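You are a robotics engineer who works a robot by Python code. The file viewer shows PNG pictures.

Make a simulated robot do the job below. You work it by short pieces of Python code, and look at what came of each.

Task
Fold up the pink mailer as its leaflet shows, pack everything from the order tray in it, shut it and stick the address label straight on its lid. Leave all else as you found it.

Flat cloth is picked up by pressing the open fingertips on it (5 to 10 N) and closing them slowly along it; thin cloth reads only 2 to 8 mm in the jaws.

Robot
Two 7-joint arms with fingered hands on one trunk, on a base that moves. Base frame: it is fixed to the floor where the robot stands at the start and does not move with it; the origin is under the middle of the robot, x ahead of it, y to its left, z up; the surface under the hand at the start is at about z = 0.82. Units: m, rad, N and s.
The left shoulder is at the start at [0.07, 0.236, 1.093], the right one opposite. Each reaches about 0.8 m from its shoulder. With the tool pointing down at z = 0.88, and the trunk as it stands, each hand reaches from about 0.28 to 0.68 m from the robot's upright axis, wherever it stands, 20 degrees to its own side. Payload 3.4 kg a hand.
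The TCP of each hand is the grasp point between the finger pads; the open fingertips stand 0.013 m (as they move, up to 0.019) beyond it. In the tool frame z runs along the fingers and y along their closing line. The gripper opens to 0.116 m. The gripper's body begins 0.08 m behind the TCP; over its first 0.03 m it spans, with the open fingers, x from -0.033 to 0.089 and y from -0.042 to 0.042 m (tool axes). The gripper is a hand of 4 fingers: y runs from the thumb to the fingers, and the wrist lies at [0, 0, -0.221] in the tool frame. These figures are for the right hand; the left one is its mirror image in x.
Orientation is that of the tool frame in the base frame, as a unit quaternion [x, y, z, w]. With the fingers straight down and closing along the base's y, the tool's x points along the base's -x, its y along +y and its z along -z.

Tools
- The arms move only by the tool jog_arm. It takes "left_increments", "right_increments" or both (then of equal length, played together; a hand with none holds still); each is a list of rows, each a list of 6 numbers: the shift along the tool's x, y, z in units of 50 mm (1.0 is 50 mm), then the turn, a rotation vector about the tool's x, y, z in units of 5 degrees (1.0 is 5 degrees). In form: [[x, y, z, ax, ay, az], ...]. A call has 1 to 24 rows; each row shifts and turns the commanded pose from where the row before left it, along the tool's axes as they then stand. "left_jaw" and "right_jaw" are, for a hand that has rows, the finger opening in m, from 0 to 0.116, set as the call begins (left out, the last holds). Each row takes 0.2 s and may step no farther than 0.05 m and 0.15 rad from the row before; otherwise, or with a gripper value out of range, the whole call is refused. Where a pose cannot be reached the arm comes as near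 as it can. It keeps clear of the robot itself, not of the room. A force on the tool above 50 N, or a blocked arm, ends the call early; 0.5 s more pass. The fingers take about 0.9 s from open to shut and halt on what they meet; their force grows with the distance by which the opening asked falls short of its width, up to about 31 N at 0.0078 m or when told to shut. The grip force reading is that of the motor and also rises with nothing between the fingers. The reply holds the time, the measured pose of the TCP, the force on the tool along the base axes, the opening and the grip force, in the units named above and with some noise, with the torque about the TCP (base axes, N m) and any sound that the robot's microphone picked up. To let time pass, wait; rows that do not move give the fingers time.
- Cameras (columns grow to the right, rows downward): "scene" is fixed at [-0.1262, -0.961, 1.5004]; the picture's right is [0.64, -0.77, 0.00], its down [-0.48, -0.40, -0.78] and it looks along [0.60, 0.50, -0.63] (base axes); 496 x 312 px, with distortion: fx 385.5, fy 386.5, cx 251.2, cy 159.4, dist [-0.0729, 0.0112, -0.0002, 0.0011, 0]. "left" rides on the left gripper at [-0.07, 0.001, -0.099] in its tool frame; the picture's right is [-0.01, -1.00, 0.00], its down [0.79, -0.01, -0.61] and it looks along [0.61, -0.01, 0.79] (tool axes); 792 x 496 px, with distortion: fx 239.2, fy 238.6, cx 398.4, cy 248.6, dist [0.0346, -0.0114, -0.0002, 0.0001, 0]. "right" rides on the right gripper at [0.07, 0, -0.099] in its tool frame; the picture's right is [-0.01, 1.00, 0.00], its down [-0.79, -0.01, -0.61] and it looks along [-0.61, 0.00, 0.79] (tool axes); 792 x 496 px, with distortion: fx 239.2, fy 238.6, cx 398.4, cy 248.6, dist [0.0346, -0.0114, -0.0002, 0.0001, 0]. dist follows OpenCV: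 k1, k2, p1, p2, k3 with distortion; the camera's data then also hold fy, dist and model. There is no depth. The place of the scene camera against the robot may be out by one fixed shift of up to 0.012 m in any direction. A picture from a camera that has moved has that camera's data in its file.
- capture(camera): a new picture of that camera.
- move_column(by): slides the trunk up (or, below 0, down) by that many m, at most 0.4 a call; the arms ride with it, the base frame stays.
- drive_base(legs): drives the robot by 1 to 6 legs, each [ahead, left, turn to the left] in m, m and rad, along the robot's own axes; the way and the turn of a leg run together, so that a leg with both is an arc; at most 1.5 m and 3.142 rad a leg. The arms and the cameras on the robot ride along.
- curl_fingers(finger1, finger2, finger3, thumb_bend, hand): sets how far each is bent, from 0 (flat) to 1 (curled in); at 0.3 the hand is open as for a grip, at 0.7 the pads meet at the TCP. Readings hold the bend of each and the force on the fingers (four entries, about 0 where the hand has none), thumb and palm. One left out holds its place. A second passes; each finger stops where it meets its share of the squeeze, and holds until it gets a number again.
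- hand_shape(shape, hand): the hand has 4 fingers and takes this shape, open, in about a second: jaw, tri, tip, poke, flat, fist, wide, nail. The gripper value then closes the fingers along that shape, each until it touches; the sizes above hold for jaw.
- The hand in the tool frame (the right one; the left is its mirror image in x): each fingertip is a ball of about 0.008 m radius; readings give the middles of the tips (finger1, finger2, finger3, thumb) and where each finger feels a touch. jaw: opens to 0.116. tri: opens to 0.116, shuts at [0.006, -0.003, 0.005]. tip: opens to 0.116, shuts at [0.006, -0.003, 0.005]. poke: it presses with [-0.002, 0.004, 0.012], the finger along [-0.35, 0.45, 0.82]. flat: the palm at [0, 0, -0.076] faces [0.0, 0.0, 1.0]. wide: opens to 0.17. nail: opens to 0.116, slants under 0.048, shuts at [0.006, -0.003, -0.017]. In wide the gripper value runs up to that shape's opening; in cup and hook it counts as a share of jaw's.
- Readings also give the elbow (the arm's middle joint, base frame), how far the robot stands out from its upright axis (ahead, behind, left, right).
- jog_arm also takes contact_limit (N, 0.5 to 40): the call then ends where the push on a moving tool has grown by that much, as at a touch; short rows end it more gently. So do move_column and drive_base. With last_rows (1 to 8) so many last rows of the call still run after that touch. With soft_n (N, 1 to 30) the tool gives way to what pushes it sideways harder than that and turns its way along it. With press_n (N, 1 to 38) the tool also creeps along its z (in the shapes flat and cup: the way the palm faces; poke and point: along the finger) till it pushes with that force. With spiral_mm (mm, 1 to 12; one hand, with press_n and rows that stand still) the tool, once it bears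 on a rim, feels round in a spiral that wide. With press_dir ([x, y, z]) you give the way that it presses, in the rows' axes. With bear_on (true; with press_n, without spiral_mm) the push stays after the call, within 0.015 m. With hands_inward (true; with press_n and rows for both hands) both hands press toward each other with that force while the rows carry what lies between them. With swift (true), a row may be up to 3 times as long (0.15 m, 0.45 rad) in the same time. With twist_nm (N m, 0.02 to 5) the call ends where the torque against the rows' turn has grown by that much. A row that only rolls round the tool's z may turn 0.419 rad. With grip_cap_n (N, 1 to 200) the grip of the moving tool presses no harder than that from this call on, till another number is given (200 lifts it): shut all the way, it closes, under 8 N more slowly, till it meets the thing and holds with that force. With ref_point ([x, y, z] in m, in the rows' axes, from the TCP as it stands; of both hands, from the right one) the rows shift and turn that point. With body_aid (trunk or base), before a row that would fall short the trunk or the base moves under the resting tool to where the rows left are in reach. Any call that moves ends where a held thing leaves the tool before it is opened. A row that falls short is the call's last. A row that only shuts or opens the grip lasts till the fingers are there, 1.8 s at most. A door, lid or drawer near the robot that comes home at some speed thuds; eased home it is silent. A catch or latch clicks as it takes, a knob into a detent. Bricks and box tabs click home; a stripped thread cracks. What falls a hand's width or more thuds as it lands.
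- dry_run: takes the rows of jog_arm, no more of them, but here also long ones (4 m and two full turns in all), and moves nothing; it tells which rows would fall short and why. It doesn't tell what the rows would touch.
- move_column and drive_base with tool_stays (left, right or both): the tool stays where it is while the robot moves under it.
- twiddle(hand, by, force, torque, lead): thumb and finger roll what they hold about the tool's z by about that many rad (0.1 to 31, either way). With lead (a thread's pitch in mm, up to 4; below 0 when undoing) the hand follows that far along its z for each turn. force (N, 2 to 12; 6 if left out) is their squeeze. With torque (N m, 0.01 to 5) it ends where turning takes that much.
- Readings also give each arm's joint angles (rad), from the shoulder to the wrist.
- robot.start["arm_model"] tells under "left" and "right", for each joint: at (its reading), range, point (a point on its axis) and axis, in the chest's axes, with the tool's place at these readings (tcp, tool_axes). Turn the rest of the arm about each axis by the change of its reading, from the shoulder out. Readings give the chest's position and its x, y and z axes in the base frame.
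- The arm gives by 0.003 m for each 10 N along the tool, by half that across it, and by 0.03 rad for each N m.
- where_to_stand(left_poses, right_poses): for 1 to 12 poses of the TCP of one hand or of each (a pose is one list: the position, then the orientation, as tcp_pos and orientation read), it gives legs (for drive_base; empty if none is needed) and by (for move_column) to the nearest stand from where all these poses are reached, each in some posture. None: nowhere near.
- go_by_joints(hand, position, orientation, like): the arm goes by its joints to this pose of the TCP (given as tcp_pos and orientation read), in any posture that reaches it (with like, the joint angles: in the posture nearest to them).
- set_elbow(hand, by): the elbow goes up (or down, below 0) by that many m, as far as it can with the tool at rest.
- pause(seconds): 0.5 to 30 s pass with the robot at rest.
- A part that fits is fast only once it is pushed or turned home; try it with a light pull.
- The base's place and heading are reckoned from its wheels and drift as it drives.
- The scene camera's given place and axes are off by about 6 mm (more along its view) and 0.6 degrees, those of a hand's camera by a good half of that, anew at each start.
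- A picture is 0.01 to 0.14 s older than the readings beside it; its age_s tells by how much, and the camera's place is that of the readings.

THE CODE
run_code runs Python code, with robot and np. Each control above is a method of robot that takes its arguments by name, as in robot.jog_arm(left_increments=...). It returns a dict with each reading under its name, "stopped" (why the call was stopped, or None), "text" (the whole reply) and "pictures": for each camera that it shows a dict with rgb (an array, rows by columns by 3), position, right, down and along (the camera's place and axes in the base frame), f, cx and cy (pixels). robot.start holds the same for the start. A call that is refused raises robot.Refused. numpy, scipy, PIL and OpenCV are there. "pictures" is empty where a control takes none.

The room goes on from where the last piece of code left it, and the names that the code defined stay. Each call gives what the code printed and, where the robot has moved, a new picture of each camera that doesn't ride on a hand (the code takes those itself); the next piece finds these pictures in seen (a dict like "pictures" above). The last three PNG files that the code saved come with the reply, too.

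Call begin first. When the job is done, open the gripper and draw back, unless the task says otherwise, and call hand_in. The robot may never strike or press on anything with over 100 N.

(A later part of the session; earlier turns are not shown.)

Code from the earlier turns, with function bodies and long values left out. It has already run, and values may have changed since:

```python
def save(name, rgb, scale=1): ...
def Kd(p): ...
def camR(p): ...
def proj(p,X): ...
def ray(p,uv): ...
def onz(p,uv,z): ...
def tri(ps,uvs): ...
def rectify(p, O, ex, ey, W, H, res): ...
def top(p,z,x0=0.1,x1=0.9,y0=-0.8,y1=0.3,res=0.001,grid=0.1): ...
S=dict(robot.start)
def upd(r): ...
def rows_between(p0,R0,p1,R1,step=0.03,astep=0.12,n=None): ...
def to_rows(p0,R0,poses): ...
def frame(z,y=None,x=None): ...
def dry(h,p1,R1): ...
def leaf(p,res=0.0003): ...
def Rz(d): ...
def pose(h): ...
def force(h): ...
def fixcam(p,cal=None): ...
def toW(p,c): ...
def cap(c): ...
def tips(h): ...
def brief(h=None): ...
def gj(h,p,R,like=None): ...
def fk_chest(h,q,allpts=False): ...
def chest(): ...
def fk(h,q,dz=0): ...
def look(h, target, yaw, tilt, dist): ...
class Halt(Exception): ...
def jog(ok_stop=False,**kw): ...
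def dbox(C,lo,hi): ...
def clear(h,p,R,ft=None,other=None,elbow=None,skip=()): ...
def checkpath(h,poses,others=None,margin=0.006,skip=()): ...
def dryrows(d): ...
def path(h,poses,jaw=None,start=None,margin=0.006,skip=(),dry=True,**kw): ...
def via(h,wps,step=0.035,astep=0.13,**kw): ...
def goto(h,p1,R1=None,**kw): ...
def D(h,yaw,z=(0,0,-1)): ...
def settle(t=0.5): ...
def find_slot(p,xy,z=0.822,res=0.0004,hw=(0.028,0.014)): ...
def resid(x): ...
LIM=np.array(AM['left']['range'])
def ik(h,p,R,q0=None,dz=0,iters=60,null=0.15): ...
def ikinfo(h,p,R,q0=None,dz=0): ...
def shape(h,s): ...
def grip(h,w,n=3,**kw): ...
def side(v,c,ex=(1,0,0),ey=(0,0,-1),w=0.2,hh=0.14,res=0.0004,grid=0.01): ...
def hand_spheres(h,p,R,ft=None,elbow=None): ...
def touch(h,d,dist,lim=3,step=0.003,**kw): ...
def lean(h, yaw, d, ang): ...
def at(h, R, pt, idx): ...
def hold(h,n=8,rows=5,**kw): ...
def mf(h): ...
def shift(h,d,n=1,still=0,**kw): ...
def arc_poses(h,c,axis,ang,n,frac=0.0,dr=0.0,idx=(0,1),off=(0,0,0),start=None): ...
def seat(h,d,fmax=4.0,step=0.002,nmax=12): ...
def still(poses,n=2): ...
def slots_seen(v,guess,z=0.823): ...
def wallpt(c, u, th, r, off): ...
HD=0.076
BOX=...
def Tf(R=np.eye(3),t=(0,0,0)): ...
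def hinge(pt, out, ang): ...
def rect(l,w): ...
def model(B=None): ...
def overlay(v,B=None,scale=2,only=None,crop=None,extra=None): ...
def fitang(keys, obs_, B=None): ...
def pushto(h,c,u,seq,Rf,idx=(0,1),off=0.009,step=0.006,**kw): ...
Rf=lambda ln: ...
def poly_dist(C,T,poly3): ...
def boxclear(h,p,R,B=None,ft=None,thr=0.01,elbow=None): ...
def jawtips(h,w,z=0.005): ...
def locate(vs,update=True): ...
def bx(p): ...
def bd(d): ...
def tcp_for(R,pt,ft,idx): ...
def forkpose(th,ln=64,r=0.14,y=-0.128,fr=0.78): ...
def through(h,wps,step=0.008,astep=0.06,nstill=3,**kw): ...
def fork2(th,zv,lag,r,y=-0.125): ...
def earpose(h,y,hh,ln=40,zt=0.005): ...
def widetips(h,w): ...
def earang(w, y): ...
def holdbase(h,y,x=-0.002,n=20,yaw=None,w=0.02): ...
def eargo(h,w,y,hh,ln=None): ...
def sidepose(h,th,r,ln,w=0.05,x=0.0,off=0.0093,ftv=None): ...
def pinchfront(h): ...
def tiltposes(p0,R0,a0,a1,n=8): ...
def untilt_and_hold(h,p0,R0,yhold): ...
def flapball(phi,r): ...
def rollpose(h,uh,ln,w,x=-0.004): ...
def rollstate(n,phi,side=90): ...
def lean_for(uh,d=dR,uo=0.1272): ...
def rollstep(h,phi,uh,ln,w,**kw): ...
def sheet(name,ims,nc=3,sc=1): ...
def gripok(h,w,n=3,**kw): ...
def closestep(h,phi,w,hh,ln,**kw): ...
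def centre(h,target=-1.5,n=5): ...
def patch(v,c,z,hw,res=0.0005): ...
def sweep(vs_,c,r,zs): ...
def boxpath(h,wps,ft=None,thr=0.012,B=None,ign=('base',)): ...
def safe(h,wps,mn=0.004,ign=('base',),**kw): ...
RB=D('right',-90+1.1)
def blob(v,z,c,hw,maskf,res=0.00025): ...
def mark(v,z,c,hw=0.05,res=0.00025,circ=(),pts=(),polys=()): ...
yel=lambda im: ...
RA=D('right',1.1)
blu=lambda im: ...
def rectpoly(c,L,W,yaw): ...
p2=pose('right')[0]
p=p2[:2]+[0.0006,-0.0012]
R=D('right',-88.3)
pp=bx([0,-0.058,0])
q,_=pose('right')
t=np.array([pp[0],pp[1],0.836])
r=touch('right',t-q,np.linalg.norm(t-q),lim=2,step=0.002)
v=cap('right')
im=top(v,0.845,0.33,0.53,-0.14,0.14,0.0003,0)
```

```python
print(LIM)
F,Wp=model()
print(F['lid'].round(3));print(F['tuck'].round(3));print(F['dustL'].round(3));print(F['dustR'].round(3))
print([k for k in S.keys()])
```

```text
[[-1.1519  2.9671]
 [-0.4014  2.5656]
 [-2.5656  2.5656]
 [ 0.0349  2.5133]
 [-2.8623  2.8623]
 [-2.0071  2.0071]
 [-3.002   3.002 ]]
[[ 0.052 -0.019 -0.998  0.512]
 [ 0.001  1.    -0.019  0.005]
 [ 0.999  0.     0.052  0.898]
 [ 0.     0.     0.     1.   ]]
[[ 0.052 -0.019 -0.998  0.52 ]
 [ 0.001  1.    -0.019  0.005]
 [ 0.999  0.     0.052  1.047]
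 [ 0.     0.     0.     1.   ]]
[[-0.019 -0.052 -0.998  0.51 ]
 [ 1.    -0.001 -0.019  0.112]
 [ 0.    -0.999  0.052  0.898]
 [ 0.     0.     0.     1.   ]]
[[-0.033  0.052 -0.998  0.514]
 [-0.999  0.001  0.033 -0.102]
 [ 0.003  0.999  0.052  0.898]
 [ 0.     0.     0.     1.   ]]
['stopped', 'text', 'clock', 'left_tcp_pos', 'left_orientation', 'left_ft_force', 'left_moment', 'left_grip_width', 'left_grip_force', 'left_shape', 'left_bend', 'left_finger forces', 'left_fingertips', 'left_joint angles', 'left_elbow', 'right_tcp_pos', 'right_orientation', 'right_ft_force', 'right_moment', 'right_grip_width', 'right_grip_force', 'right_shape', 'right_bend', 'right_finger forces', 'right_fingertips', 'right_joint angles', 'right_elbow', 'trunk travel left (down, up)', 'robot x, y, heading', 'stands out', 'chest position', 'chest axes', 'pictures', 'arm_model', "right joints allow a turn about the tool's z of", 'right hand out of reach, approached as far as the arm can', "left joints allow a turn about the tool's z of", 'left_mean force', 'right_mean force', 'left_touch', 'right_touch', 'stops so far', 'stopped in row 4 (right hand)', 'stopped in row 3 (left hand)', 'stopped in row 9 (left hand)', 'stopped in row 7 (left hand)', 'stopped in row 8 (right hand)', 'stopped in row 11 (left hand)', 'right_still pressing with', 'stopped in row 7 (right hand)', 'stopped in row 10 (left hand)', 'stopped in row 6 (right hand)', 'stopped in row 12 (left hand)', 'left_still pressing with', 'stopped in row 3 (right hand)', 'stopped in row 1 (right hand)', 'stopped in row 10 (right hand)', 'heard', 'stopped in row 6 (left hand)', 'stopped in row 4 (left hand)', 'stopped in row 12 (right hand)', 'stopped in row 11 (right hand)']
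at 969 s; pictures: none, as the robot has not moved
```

```python
def LF(B=None): return model(B)[0]['lid']
def lp(a,y,d,B=None): return (LF(B)@np.array([a,y,d,1]))[:3]
def ld(v,B=None): return LF(B)[:3,:3]@np.array(v,float)
def pinchpose(back=0.0,camdown=True,tilt=23,a=0.10,y=0.102):
    t=np.deg2rad(tilt);z=ld([-np.sin(t),-np.cos(t),0]);up=ld([np.cos(t),-np.sin(t),0])
    R=frame(z,x=up if camdown else -up)   # left: camera on -x
    return lp(a,y,0)-z*(0.005+back),R
def tuckpose(phi,r=0.055,y=0.055,off=0.0092,w=0.002,ln=None):
    f=np.deg2rad(phi)
    t=lp(0.149+r*np.cos(f)+off*np.sin(f),y,r*np.sin(f)-off*np.cos(f))
    if ln is None: ln=np.interp(phi,[0,50,112,130],[-3,0,35,52])
    R=lean('right',BOX['yaw'],bd([1,0,0]),ln)
    return t-R.apply([-0.019,0,0.004]),R
print(chest()[0])
for dz in (0.12,0.18):
    print('dz',dz)
    for cd in (True,False):
        p,R=pinchpose(camdown=cd);ikinfo('left',p,R,dz=dz)
    for phi in (-10,0,45,90,115):
        p,R=tuckpose(phi);ikinfo('right',p,R,dz=dz)
pl,Rl=pinchpose();ftl=jawtips('left',0.0)
Cl,rl,nl=hand_spheres('left',pl,Rl,ftl)
for phi in (0,45,90,115):
    p,R=tuckpose(phi);C,r_,n_=hand_spheres('right',p,R,jawtips('right',0));Dd=np.linalg.norm(C[:,None]-Cl[None],axis=2)-r_[:,None]-rl[None]
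    i,j=np.unravel_index(Dd.argmin(),Dd.shape)
    print(phi,p.round(3),Dd.min().round(4),n_[i],nl[j],boxclear('right',p,R,dict(BOX,tuck=phi),ft=jawtips('right',0)),boxclear('left',pl,Rl,dict(BOX,tuck=phi),ft=ftl))
```

```text
[0.0026 0.0019 1.1326]
dz 0.12
left err 0.0000 q [ 0.55  0.54 -0.41  1.38 -1.35  1.42  0.3 ] margin 0.59 j6 elb [0.22 0.37 1.06]
left err 0.0000 q [ 0.51  0.46 -0.3   1.38 -1.44  1.49 -2.83] margin 0.17 j7 elb [0.22 0.35 1.05]
right err 0.0045 q [ 1.71 -0.4  -1.58  0.23 -1.44  1.71 -0.95] margin 0.00 j2 elb [ 0.31 -0.1   1.29]
right err 0.0000 q [ 1.73 -0.31 -1.62  0.43 -1.38  1.71 -0.84] margin 0.10 j2 elb [ 0.32 -0.12  1.29]
right err 0.0000 q [ 1.79 -0.04 -1.68  1.03 -1.32  1.58 -0.53] margin 0.36 j2 elb [ 0.34 -0.19  1.31]
right err 0.0000 q [ 1.75  0.14 -1.68  1.64 -1.8   1.44 -0.06] margin 0.54 j2 elb [ 0.34 -0.24  1.3 ]
right err 0.0000 q [ 1.77  0.13 -1.82  1.84 -2.1   1.41  0.23] margin 0.53 j2 elb [ 0.34 -0.24  1.3 ]
dz 0.18
left err 0.0000 q [ 0.51  0.46 -0.4   1.22 -1.4   1.42  0.13] margin 0.59 j6 elb [0.21 0.35 1.11]
left err 0.0000 q [ 0.48  0.4  -0.3   1.22 -1.49  1.48 -3.  ] margin 0.00 j7 elb [0.21 0.34 1.1 ]
right err 0.0001 q [ 1.59 -0.39 -1.58  0.26 -1.51  1.63 -0.93] margin 0.01 j2 elb [ 0.31 -0.1   1.32]
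right err 0.0000 q [ 1.6  -0.25 -1.57  0.54 -1.51  1.62 -0.8 ] margin 0.15 j2 elb [ 0.33 -0.14  1.32]
right err 0.0000 q [ 1.63 -0.03 -1.63  1.06 -1.49  1.54 -0.5 ] margin 0.38 j2 elb [ 0.34 -0.2   1.33]
right err 0.0000 q [ 1.58  0.14 -1.7   1.64 -1.96  1.42 -0.03] margin 0.54 j2 elb [ 0.35 -0.24  1.31]
right err 0.0000 q [ 1.65  0.1  -1.91  1.8  -2.24  1.36  0.29] margin 0.50 j2 elb [ 0.35 -0.23  1.33]
0 [0.55  0.06  1.104] 0.075 tip f {'tuck': (-0.0005, 'f')} {'lid': (-0.0012, 'tip'), 'dustL': (-0.0012, 'tip')}
45 [0.508 0.059 1.098] 0.0679 tip f {'tuck': (-0.0007, 'tip')} {'lid': (-0.0012, 'tip'), 'dustL': (-0.0012, 'tip')}
90 [0.48  0.059 1.07 ] 0.0496 tip tip {'tuck': (-0.0009, 'tip')} {'lid': (-0.0012, 'tip'), 'dustL': (-0.0012, 'tip')}
115 [0.477 0.059 1.049] 0.038 tip tip {'tuck': (-0.001, 'tip')} {'lid': (-0.0012, 'tip'), 'tuck': (0.0059, 'f'), 'dustL': (-0.0012, 'tip')}
at 969 s; pictures: none, as the robot has not moved
```

```python
r=robot.move_column(by=0.15);upd(r);brief()
gripok('right',0.002,5)
p,R=pinchpose(back=0.11)
safe('left',[((0.44,0.28,1.10),D('left',90)),((0.50,0.26,1.07),R),(p,R)],jaw=0.04)
grip('left',0.04,2);brief('left')
v=cap('left');save('a.png',overlay(v,scale=2),0.8)
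```

```text
left p [0.3795 0.2421 1.1182] z [-0. -0. -1.] y [-0.87  0.5   0.  ] F [0.7 0.3 0. ] w 0.0448 ff [0.0, 0.0, 0.1, 0.0, 0.0, 0.0] J [ 1.52  1.19 -1.3   2.2  -1.46  1.76  0.51] elb [0.2  0.48 1.28]
right p [0.3849 0.0001 1.1192] z [ 0.  0. -1.] y [ 0.02 -1.   -0.  ] F [-0.   0.4  0.9] w 0.1162 ff [0.0, 0.1, 0.1, 0.0, 0.0, 0.1] J [ 1.57  0.34 -1.38  1.85 -1.52  1.75 -0.06] elb [ 0.34 -0.3   1.28]
left p [0.5137 0.2114 1.042 ] z [-0.   -0.92 -0.39] y [-1.   -0.02  0.05] F [-0.4  0.5 -0.2] w 0.0402 ff [0.1, 0.0, 0.0, 0.0, 0.1, 0.0] J [ 1.02  1.01 -1.23  1.27 -0.59  1.28 -0.05] elb [0.22 0.46 1.2 ]
at 982 s; pictures: scene, a.png
```

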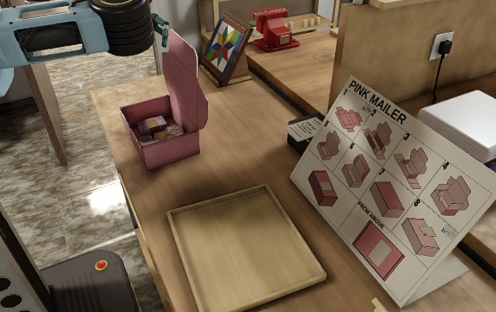

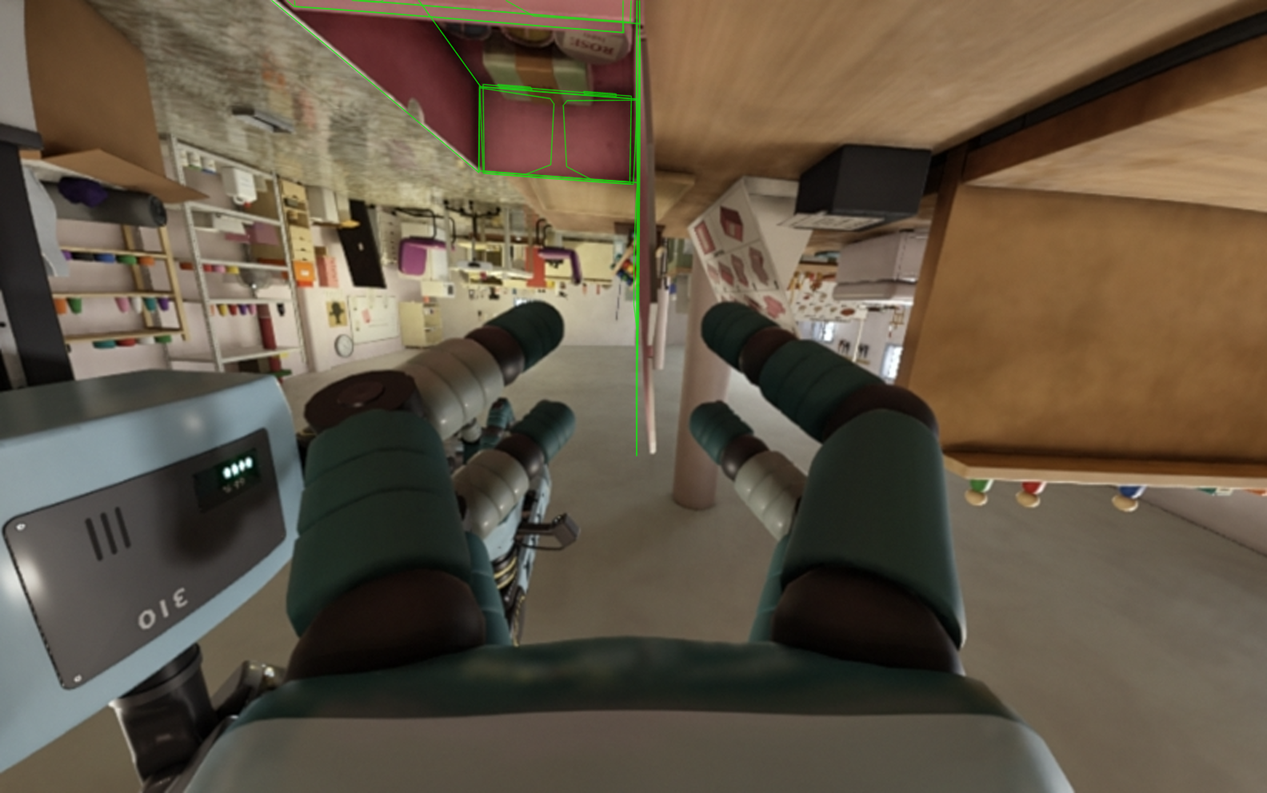

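```python
print(fitang(['lid'],[(v,'tuck',5,np.array([652,452])/1.6)]))
BOX['lid']=-1.3
p,R=pinchpose()
safe('left',[pinchpose(back=0.08),(p,R)],step=0.012)
grip('left',0.04,2);brief('left')
v=cap('left');save('a.png',overlay(v,scale=2),0.8)
```

```text
{'lid': np.float64(-1.7558)} res [0.1 1.9]
{'lid': np.float64(-1.7558265169667315)}
box clearance {'dustL': (0.0077, 'palm', [0.519, 0.111, 0.999])}
left p [0.5191 0.1106 0.9986] z [-0.02 -0.92 -0.39] y [-1.   -0.02  0.09] F [ 0.5  0.2 -0.3] w 0.0402 ff [0.0, 0.0, 0.0, 0.0, 0.0, 0.0] J [ 0.98  0.82 -1.28  1.29 -0.67  1.08  0.02] elb [0.25 0.42 1.17]
at 985 s; pictures: scene, a.png
```

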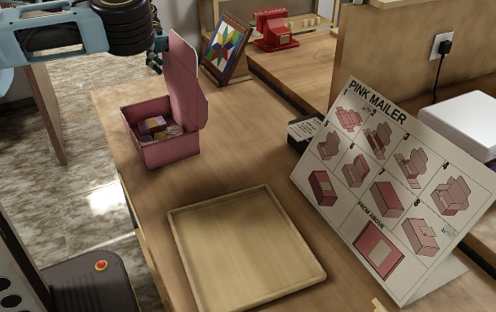

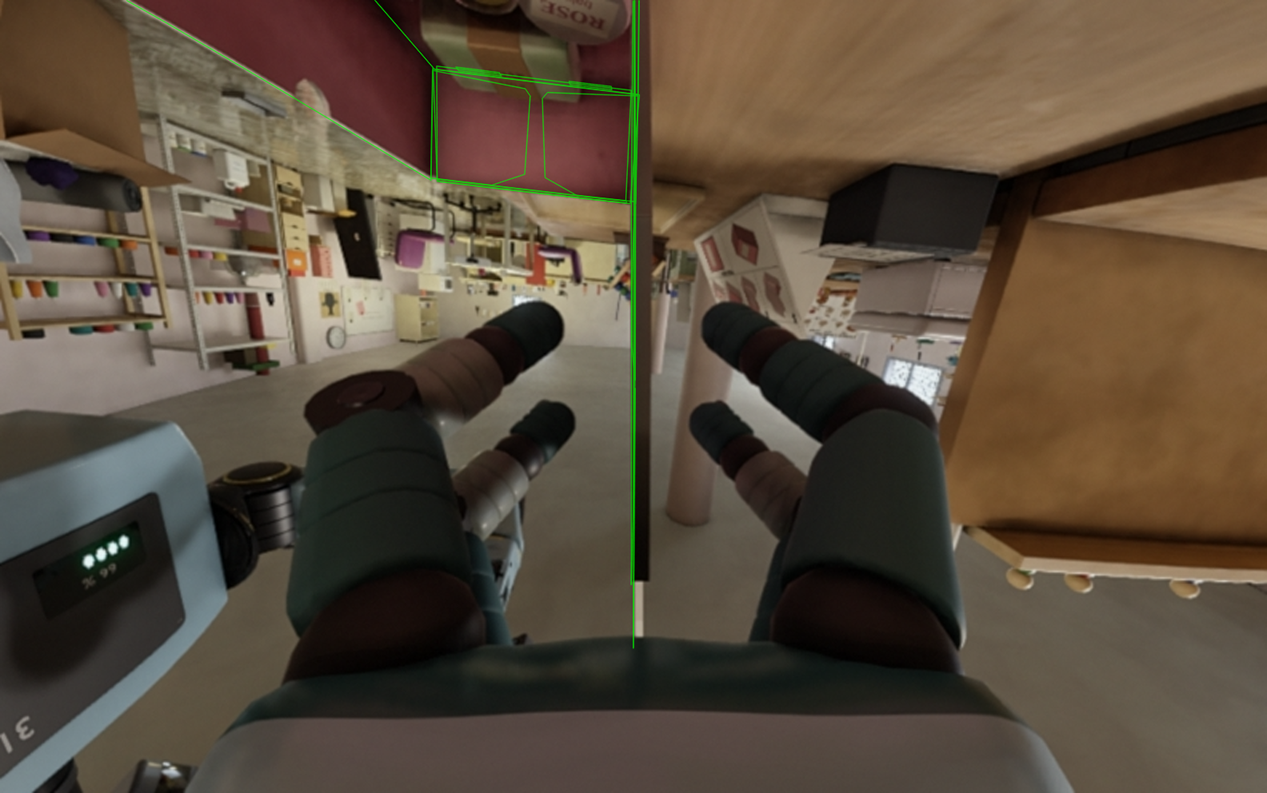

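```python
shift('left',(0.001,0,0),1,0)
gripok('left',0.0,6,grip_cap_n=200);brief('left');print(mf('left'))
def tuckpose(phi,r=0.055,y=0.04,off=0.0105,ln=None):
    f=np.deg2rad(phi)
    t=lp(0.149+r*np.cos(f)+off*np.sin(f),y,r*np.sin(f)-off*np.cos(f))
    if ln is None: ln=np.interp(phi,[0,50,112,130],[3,5,35,52])
    R=lean('right',BOX['yaw'],bd([1,0,0]),ln)
    return t-R.apply([-0.019,0,0.004]),R
p,R=tuckpose(-4)
ikinfo('right',p+[0,0,0.04],R)
safe('right',[((0.42,0.0,1.15),RA),((p[0],p[1],1.145),R),(p,R)],mn=0.001,step=0.025)
grip('right',0.002,2);brief('right')
v=cap('right');save('a.png',overlay(v,scale=2),0.6)
v=cap('left');save('b.png',overlay(v,scale=2),0.6)
```

```text
left p [0.5207 0.1115 0.9975] z [-0.02 -0.92 -0.39] y [-1.   -0.02  0.09] F [-1.  -1.  -0.2] w 0.0043 ff [27.3, 24.6, 22.9, 0.0, 28.9, 0.1] J [ 0.98  0.81 -1.27  1.28 -0.67  1.09  0.02] elb [0.25 0.42 1.17]
[-0.1084 -0.0523 -0.06  ]
right err 0.0000 q [ 1.78 -0.14 -1.63  0.71 -1.41  1.63 -0.73] margin 0.26 j2 elb [ 0.33 -0.17  1.33]
box clearance {'tuck': (0.0023, 'f', [0.563, 0.046, 1.104])}
right p [0.563  0.0443 1.1045] z [ 0.05 -0.   -1.  ] y [ 0.02 -1.    0.  ] F [ 0.6 -0.2 -0.3] w 0.0 ff [0.0, 0.3, 0.0, 0.0, 0.0, 0.0] J [ 1.64 -0.11 -1.5   0.8  -1.61  1.63 -0.68] elb [ 0.34 -0.18  1.3 ]
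at 993 s; pictures: scene, a.png, b.png
```

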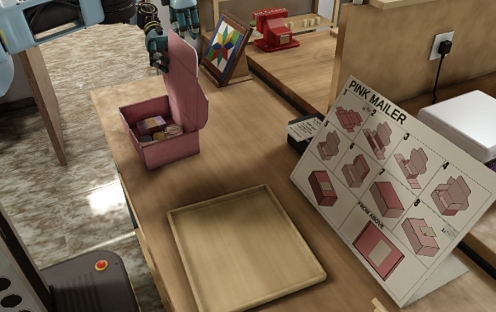

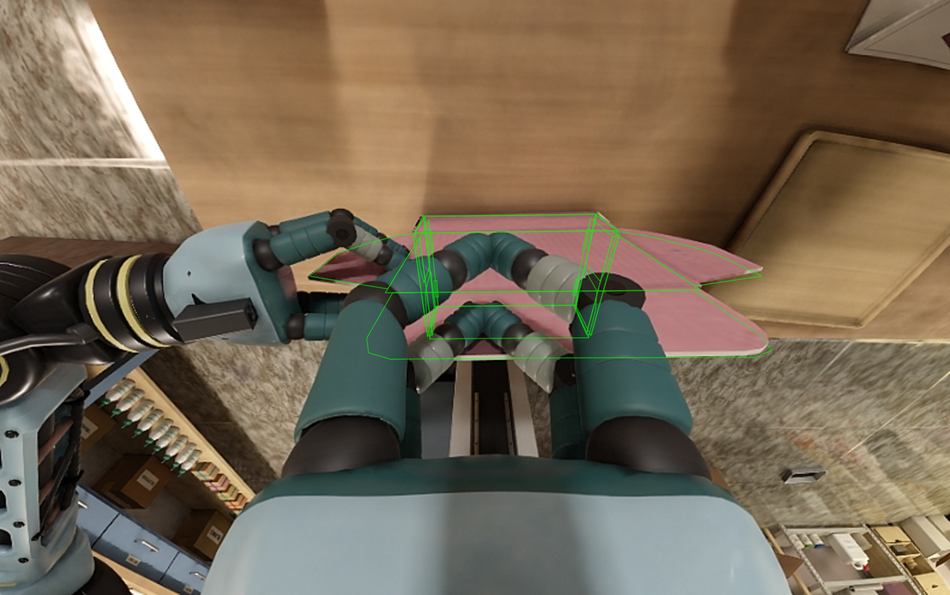

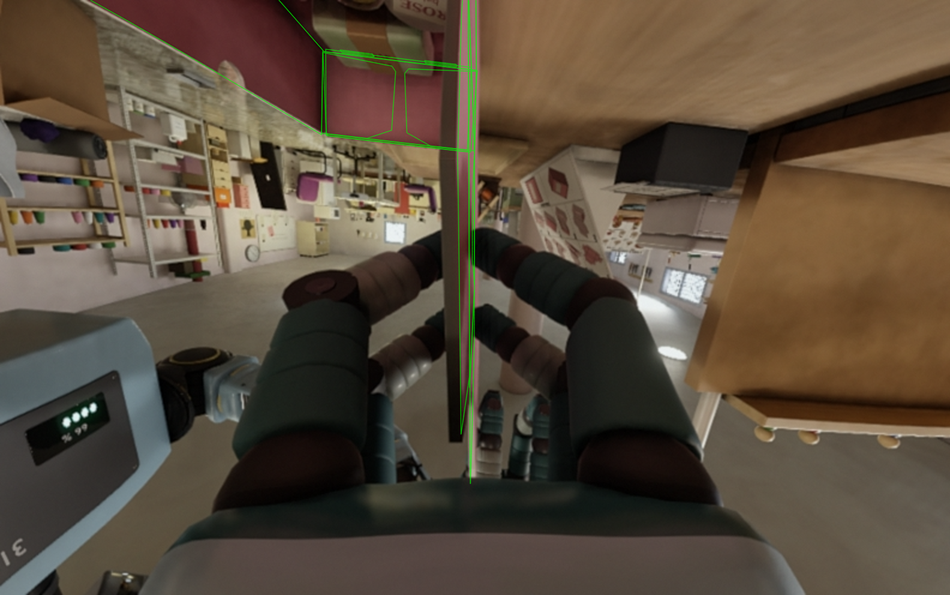

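```python
def tuckgo(p0,p1,**kw):
    n=max(1,int(abs(p1-p0)/5))
    through('right',[tuckpose(x,**kw) for x in np.linspace(p0,p1,n+1)[1:]],step=0.008,astep=0.08)
    print(p1,'FR',mf('right').round(1),'FL',force('left').round(1),S['left_finger forces'][:5],S['right_finger forces'][:5])
    if np.linalg.norm(mf('right'))>12: raise Halt('force')
tuckgo(-4,10);tuckgo(10,25);tuckgo(25,45)
v=cap('right');save('a.png',overlay(v,dict(BOX,tuck=45),scale=2),0.6)
v=cap('left');save('b.png',overlay(v,dict(BOX,tuck=45),scale=2),0.6)
```

```text
10 FR [ 1.8 -0.4 -0.3] FL [-2.2  0.  -0.1] [25.7, 28.5, 22.1, 0.0, 29.7] [0.1, 1.3, 0.6, 0.1, 0.0]
25 FR [ 4.1  0.2 -1. ] FL [-4.3 -1.1 -0.7] [24.7, 31.0, 21.2, 0.0, 30.9] [0.1, 0.0, 0.1, 0.0, 0.0]
45 FR [ 5.2 -1.2  2.8] FL [-6.7 -1.   0.6] [24.8, 32.0, 19.7, 0.1, 30.8] [0.0, 0.0, 0.0, 0.0, 0.0]
at 997 s; pictures: scene, a.png, b.png
```

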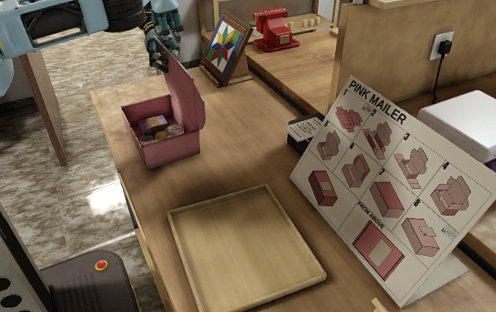

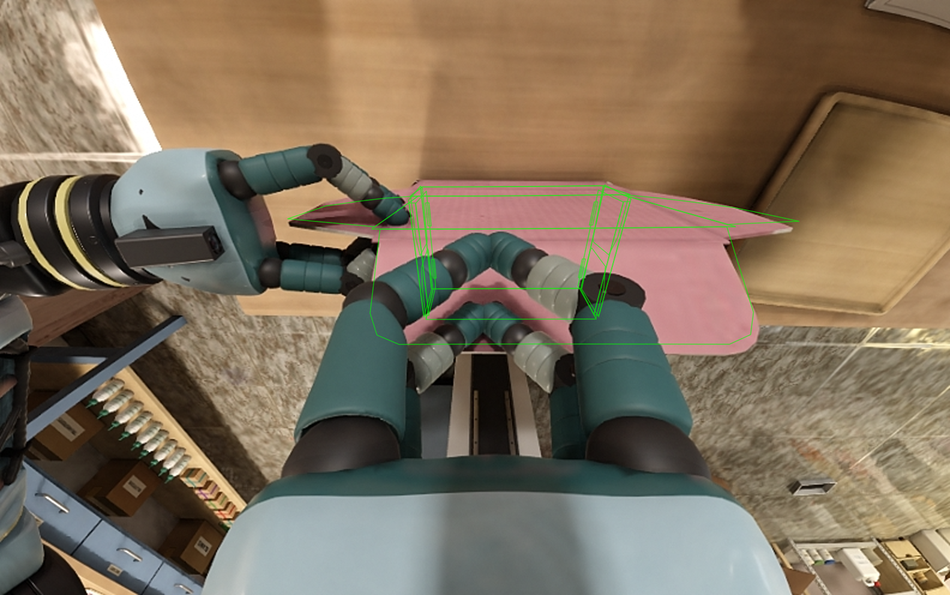

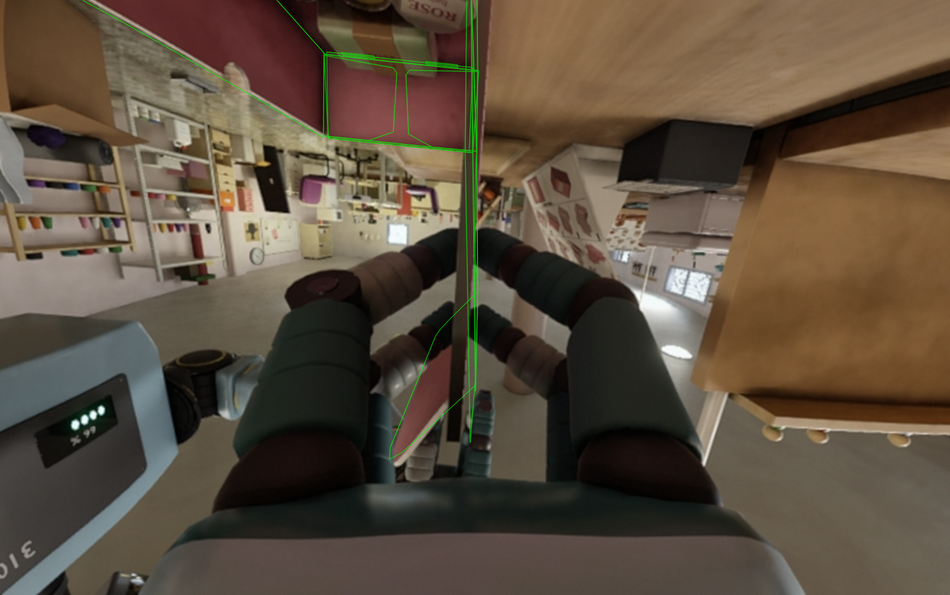

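```python
tuckgo(45,60);tuckgo(60,75);tuckgo(75,90)
v=cap('right');save('a.png',overlay(v,dict(BOX,tuck=90),scale=2),0.6)
v=cap('left');save('b.png',overlay(v,dict(BOX,tuck=90),scale=2),0.6)
```

```text
60 FR [ 2.9 -0.7  3.8] FL [-4.3 -0.6  0.3] [24.9, 30.5, 20.8, 0.0, 30.6] [0.0, 0.1, 0.0, 0.0, 0.1]
75 FR [3.  1.4 4. ] FL [-3.4 -0.8 -0.1] [24.8, 29.8, 21.7, 0.1, 30.5] [0.0, 0.2, 0.1, 0.0, 0.0]
90 FR [2.4 0.  4.2] FL [-1.9 -1.1  0.2] [24.7, 29.7, 21.7, 0.0, 30.3] [0.0, 0.1, 0.0, 0.0, 0.0]
at 1001 s; pictures: scene, a.png, b.png
```

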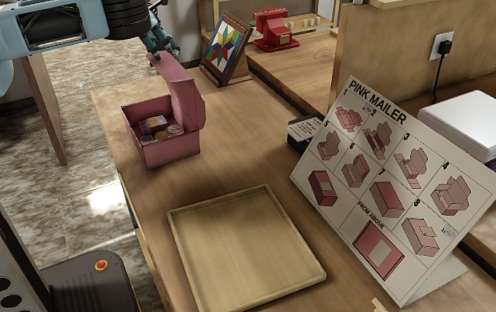

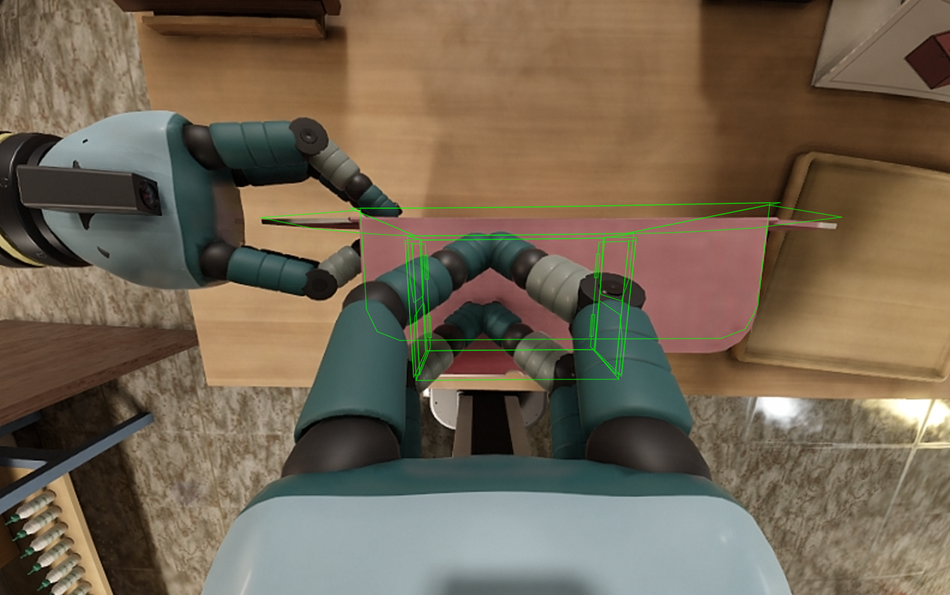

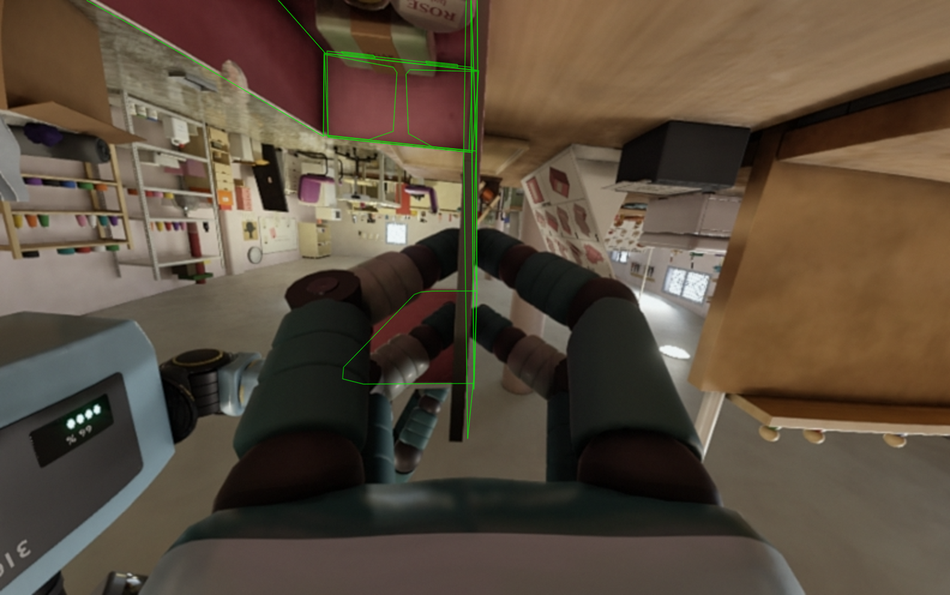

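```python
tuckgo(90,102);tuckgo(102,115)
v=cap('left');save('b.png',overlay(v,dict(BOX,tuck=115),scale=2),0.6)
tuckgo(115,102);tuckgo(102,90);tuckgo(90,78);tuckgo(78,60)
v=cap('left');save('a.png',overlay(v,dict(BOX,tuck=75),scale=2),0.6)
```

```text
102 FR [ 1.2 -0.2  4. ] FL [-1.1 -1.5 -0.7] [24.7, 28.7, 22.3, 0.0, 30.4] [0.1, 0.0, 0.0, 0.1, 0.1]
115 FR [0.7 0.  4.2] FL [ 0.  -0.9 -0.9] [24.5, 28.4, 22.7, 0.0, 30.5] [0.0, 0.0, 0.0, 0.0, 0.1]
102 FR [-1.3  0.3  1.9] FL [1.5 0.1 1.3] [25.8, 27.0, 25.6, 0.0, 28.8] [0.0, 0.1, 0.0, 0.0, 0.1]
90 FR [ 0.1 -0.6  0.8] FL [0.  0.5 0.9] [25.8, 27.4, 25.3, 0.0, 28.7] [0.0, 0.0, 0.1, 0.0, 0.0]
78 FR [0.3 0.1 0.4] FL [-0.3 -0.1 -0.1] [26.4, 27.0, 25.6, 0.0, 28.3] [0.1, 0.0, 0.0, 0.0, 0.0]
60 FR [ 0.5 -0.   0.1] FL [ 0.1 -0.1  0.5] [26.1, 27.9, 26.5, 0.1, 28.0] [0.0, 0.0, 0.1, 0.0, 0.0]
at 1008 s; pictures: scene, b.png, a.png
```

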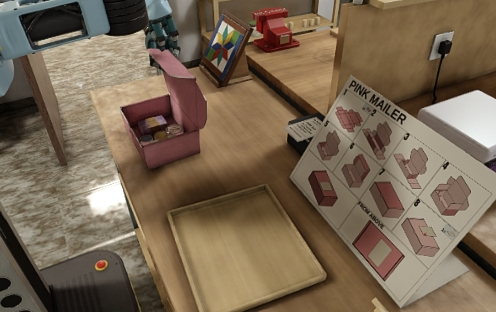

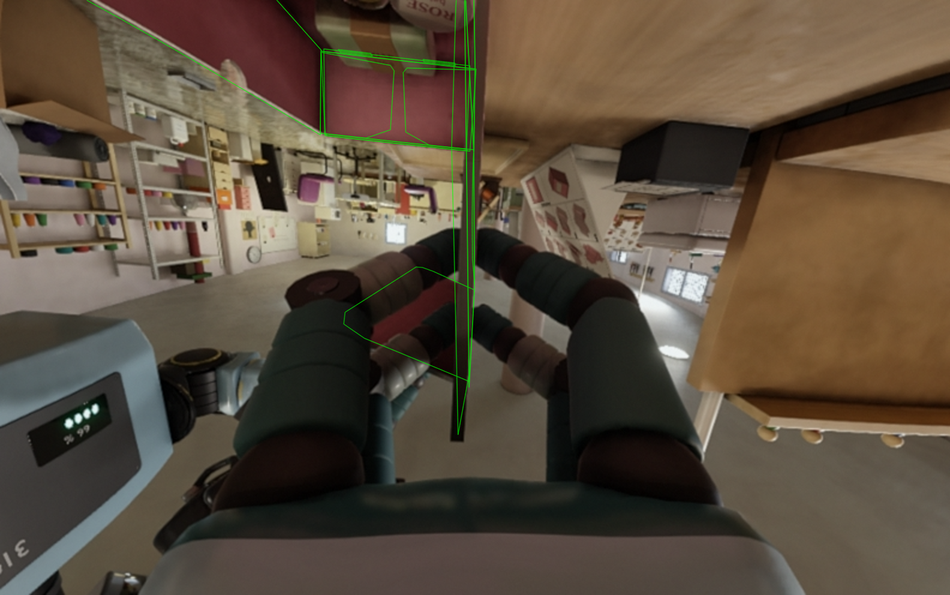

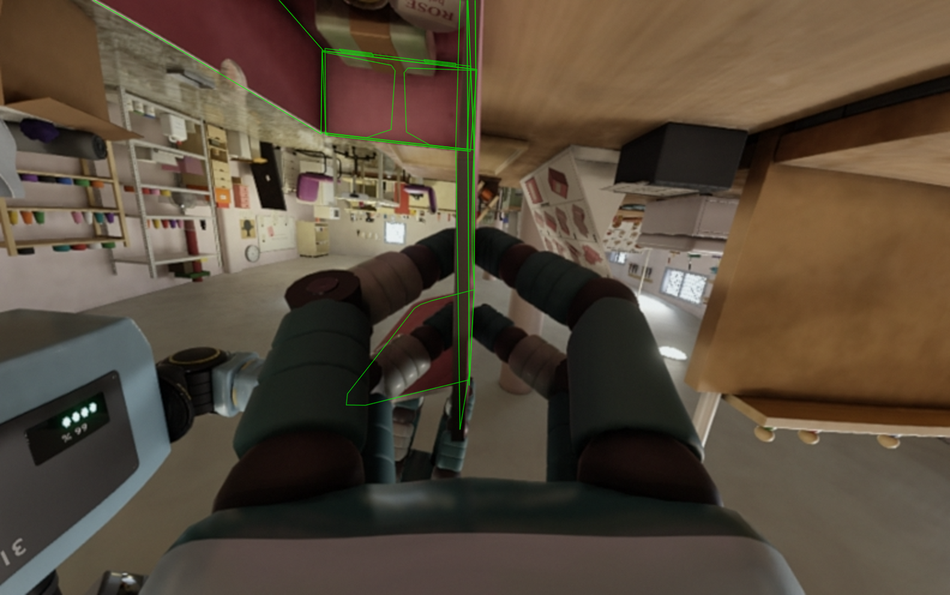

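```python
BOX['tuck']=78
p,R=pose('right')
safe('right',[(p+[0,-0.02,0.03],R),((0.47,-0.22,1.12),D('right',-45)),((0.46,-0.27,1.04),lean('right',-90,[0,1,0],40))],mn=0.002)
gripok('left',0.04,4)
p,R=pinchpose(back=0.12)
safe('left',[(p,R)],step=0.015,mn=0.002)
safe('left',[((0.45,0.26,1.04),lean('left',90,[0,-1,0],50))],jaw=0.06)
gripok('right',0.09,4)
vR=cap('right');vL=cap('left')
save('a.png',overlay(vR,scale=2),0.8);save('b.png',overlay(vL,scale=2),0.8)
```

```text
at 1021 s; pictures: scene, a.png, b.png
```

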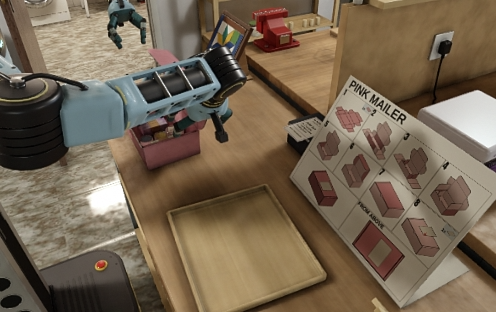

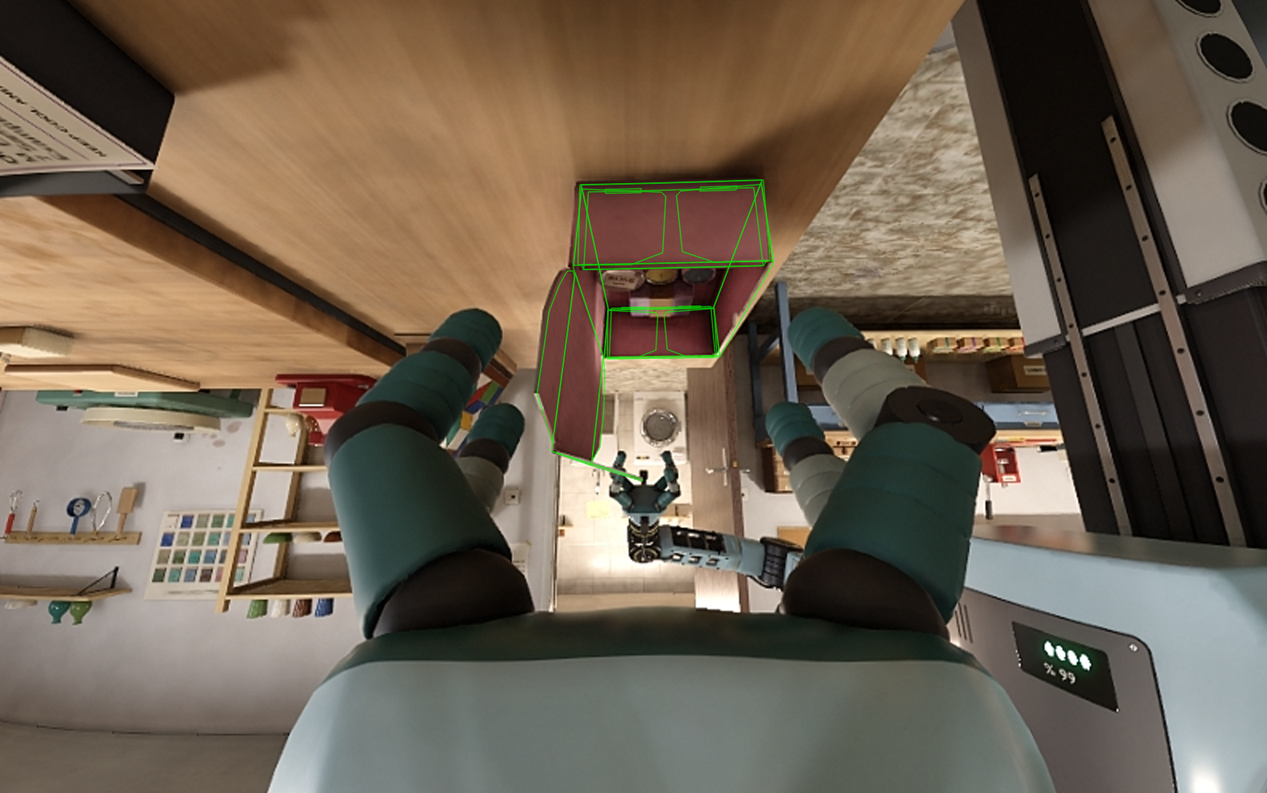

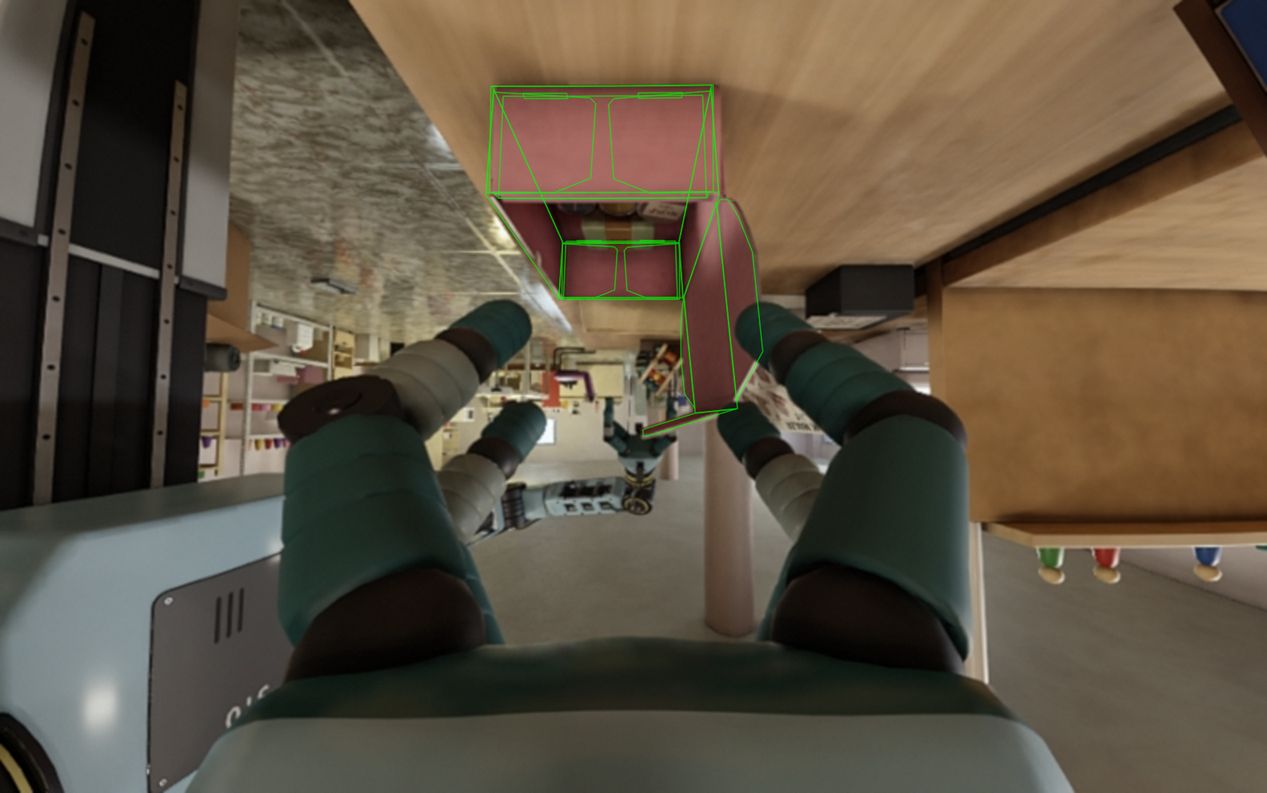

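```python
BOX['x']+=0.0015;BOX['tuck']=77;BOX['lid']=-1;BOX['dustL']=2
def dustpose(h,phi,r=0.056,a=0.085,off=0.0105,ln=None):
    s=1 if h=='left' else -1;f=np.deg2rad(phi)
    # outward unit along the flap, and push direction n (inner normal)
    u=np.array([0,s*np.cos(f),np.sin(f)]);n=np.array([0,-s*np.sin(f),np.cos(f)])
    t=lp(*(np.array([a,s*0.107,0])+u*r-n*off))
    if ln is None: ln=np.interp(phi,[0,45,90,140],[6,15,35,52])
    az=np.interp(phi,[0,90,140],[0,90,125])   # camera side (outward) azimuth
    yaw=s*az+BOX['yaw'];dv=-np.array([np.cos(np.deg2rad(yaw)),np.sin(np.deg2rad(yaw))])
    R=lean(h,yaw,dv,ln);sx=1 if h=='right' else -1
    return t-R.apply([-sx*0.019,0,0.004]),R
def frontpose(h,y,up=0):
    R=D(h,(90 if h=='left' else -90)+BOX['yaw'])
    return bx([-HD-0.0045,y,0.060+up]),R
def pairclear(pl,Rl,ftl,pr,Rr,ftr):
    Cl,rl,nl=hand_spheres('left',pl,Rl,ftl);C,r_,n_=hand_spheres('right',pr,Rr,ftr)
    Dd=np.linalg.norm(C[:,None]-Cl[None],axis=2)-r_[:,None]-rl[None];i,j=np.unravel_index(Dd.argmin(),Dd.shape)
    return round(float(Dd.min()),4),n_[i],nl[j]
pl,Rl=frontpose('left',-0.045);ikinfo('left',pl,Rl,dz=-0.08);print(boxclear('left',pl,Rl,ft=jawtips('left',0.03)))
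for phi in (-5,0,30,60,90,115,138):
    p,R=dustpose('right',phi);ikinfo('right',p,R,dz=-0.08)
    print('  ',phi,p.round(3),pairclear(pl,Rl,jawtips('left',0),p,R,jawtips('right',-0.007)),boxclear('right',p,R,dict(BOX,dustR=phi),ft=jawtips('right',-0.007)))
```

```text
left err 0.0000 q [ 1.43  0.17 -1.73  1.78 -1.75  1.42  1.65] margin 0.57 j2 elb [0.34 0.26 1.15]
{}
right err 0.0000 q [ 1.68  0.45 -1.74  1.15 -1.37  1.59 -0.9 ] margin 0.42 j6 elb [ 0.33 -0.33  1.22]
   -5 [ 0.558 -0.156  0.983] (0.1453, 'lump', 'wrist') {'dustR': (0.0003, 'f')}
right err 0.0000 q [ 1.68  0.47 -1.74  1.19 -1.37  1.58 -0.88] margin 0.42 j6 elb [ 0.33 -0.33  1.22]
   0 [ 0.554 -0.158  0.984] (0.1419, 'lump', 'wrist') {'lid': (0.0084, 'f'), 'dustR': (-0.001, 'f')}
right err 0.0000 q [ 1.67  0.6  -1.71  1.31 -1.27  1.58 -0.36] margin 0.43 j6 elb [ 0.31 -0.36  1.22]
   30 [ 0.522 -0.166  0.984] (0.1279, 'lump', 'wrist') {'dustR': (0.0012, 'tip')}
right err 0.0000 q [ 1.54  0.78 -1.56  1.51 -1.22  1.5   0.17] margin 0.51 j6 elb [ 0.29 -0.41  1.19]
   60 [ 0.49  -0.157  0.983] (0.1048, 'tip', 'palm') {'dustR': (0.001, 'tip')}
right err 0.0000 q [ 1.37  1.03 -1.43  1.82 -1.21  1.15  0.66] margin 0.69 j4 elb [ 0.24 -0.45  1.17]
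   90 [ 0.468 -0.132  0.98 ] (0.0643, 'f', 'lump') {'dustR': (0.0007, 'tip')}
right err 0.0000 q [ 1.32  1.14 -1.48  2.03 -1.36  0.81  1.03] margin 0.48 j4 elb [ 0.21 -0.47  1.16]
   115 [ 0.463 -0.105  0.977] (0.0433, 'f', 'palm') {'dustR': (0.0, 'tip')}
right err 0.0000 q [ 1.25  1.16 -1.52  2.19 -1.88  0.56  1.66] margin 0.32 j4 elb [ 0.2  -0.47  1.16]
   138 [ 0.469 -0.081  0.974] (0.024, 'f', 'palm') {'dustR': (-0.0006, 'tip')}
at 1021 s; pictures: none, as the robot has not moved
```

```python
shift('left',(0,0,0.05),2);shift('right',(0,0,0.05),2)
r=robot.move_column(by=-0.08);upd(r)
gripok('left',0.03,3);gripok('right',0.0,5)
pl,Rl=frontpose('left',-0.045)
safe('left',[((0.36,0.2,0.98),D('left',90)),(pl+[0,0,0.07],Rl),(pl+[0,0,0.03],Rl)])
safe('left',[(pl,Rl)],step=0.01);grip('left',0.03,2)
v=cap('left');save('a.png',overlay(v,scale=2),0.6)
p,R=dustpose('right',-8)
safe('right',[((0.53,-0.27,1.0),D('right',-40)),(p+[0.004,-0.09,0],R),(p+[0.004,0,0],R)],mn=0.002)
brief()
v=cap('right');save('b.png',overlay(v,scale=2),0.6)
```

```text
box clearance {'dustR': (0.0112, 'f', [0.565, -0.156, 0.983])}
left p [ 0.3511 -0.0438  0.8813] z [-0.  0. -1.] y [-1.   -0.02  0.  ] F [ 0.5  0.5 -0.1] w 0.0294 ff [0.0, 0.0, 0.0, 0.0, 0.0, 0.0] J [ 1.26  0.19 -1.59  1.79 -1.89  1.56  1.62] elb [0.33 0.26 1.12]
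right p [ 0.5656 -0.1545  0.9825] z [-0.11 -0.   -0.99] y [ 0.01 -1.    0.  ] F [-0.4  0.3  0.3] w 0.0003 ff [0.0, 0.0, 0.0, 0.1, 0.1, 0.1] J [ 1.54  0.43 -1.5   1.11 -1.56  1.69 -0.9 ] elb [ 0.33 -0.33  1.2 ]
at 1041 s; pictures: scene, a.png, b.png
```

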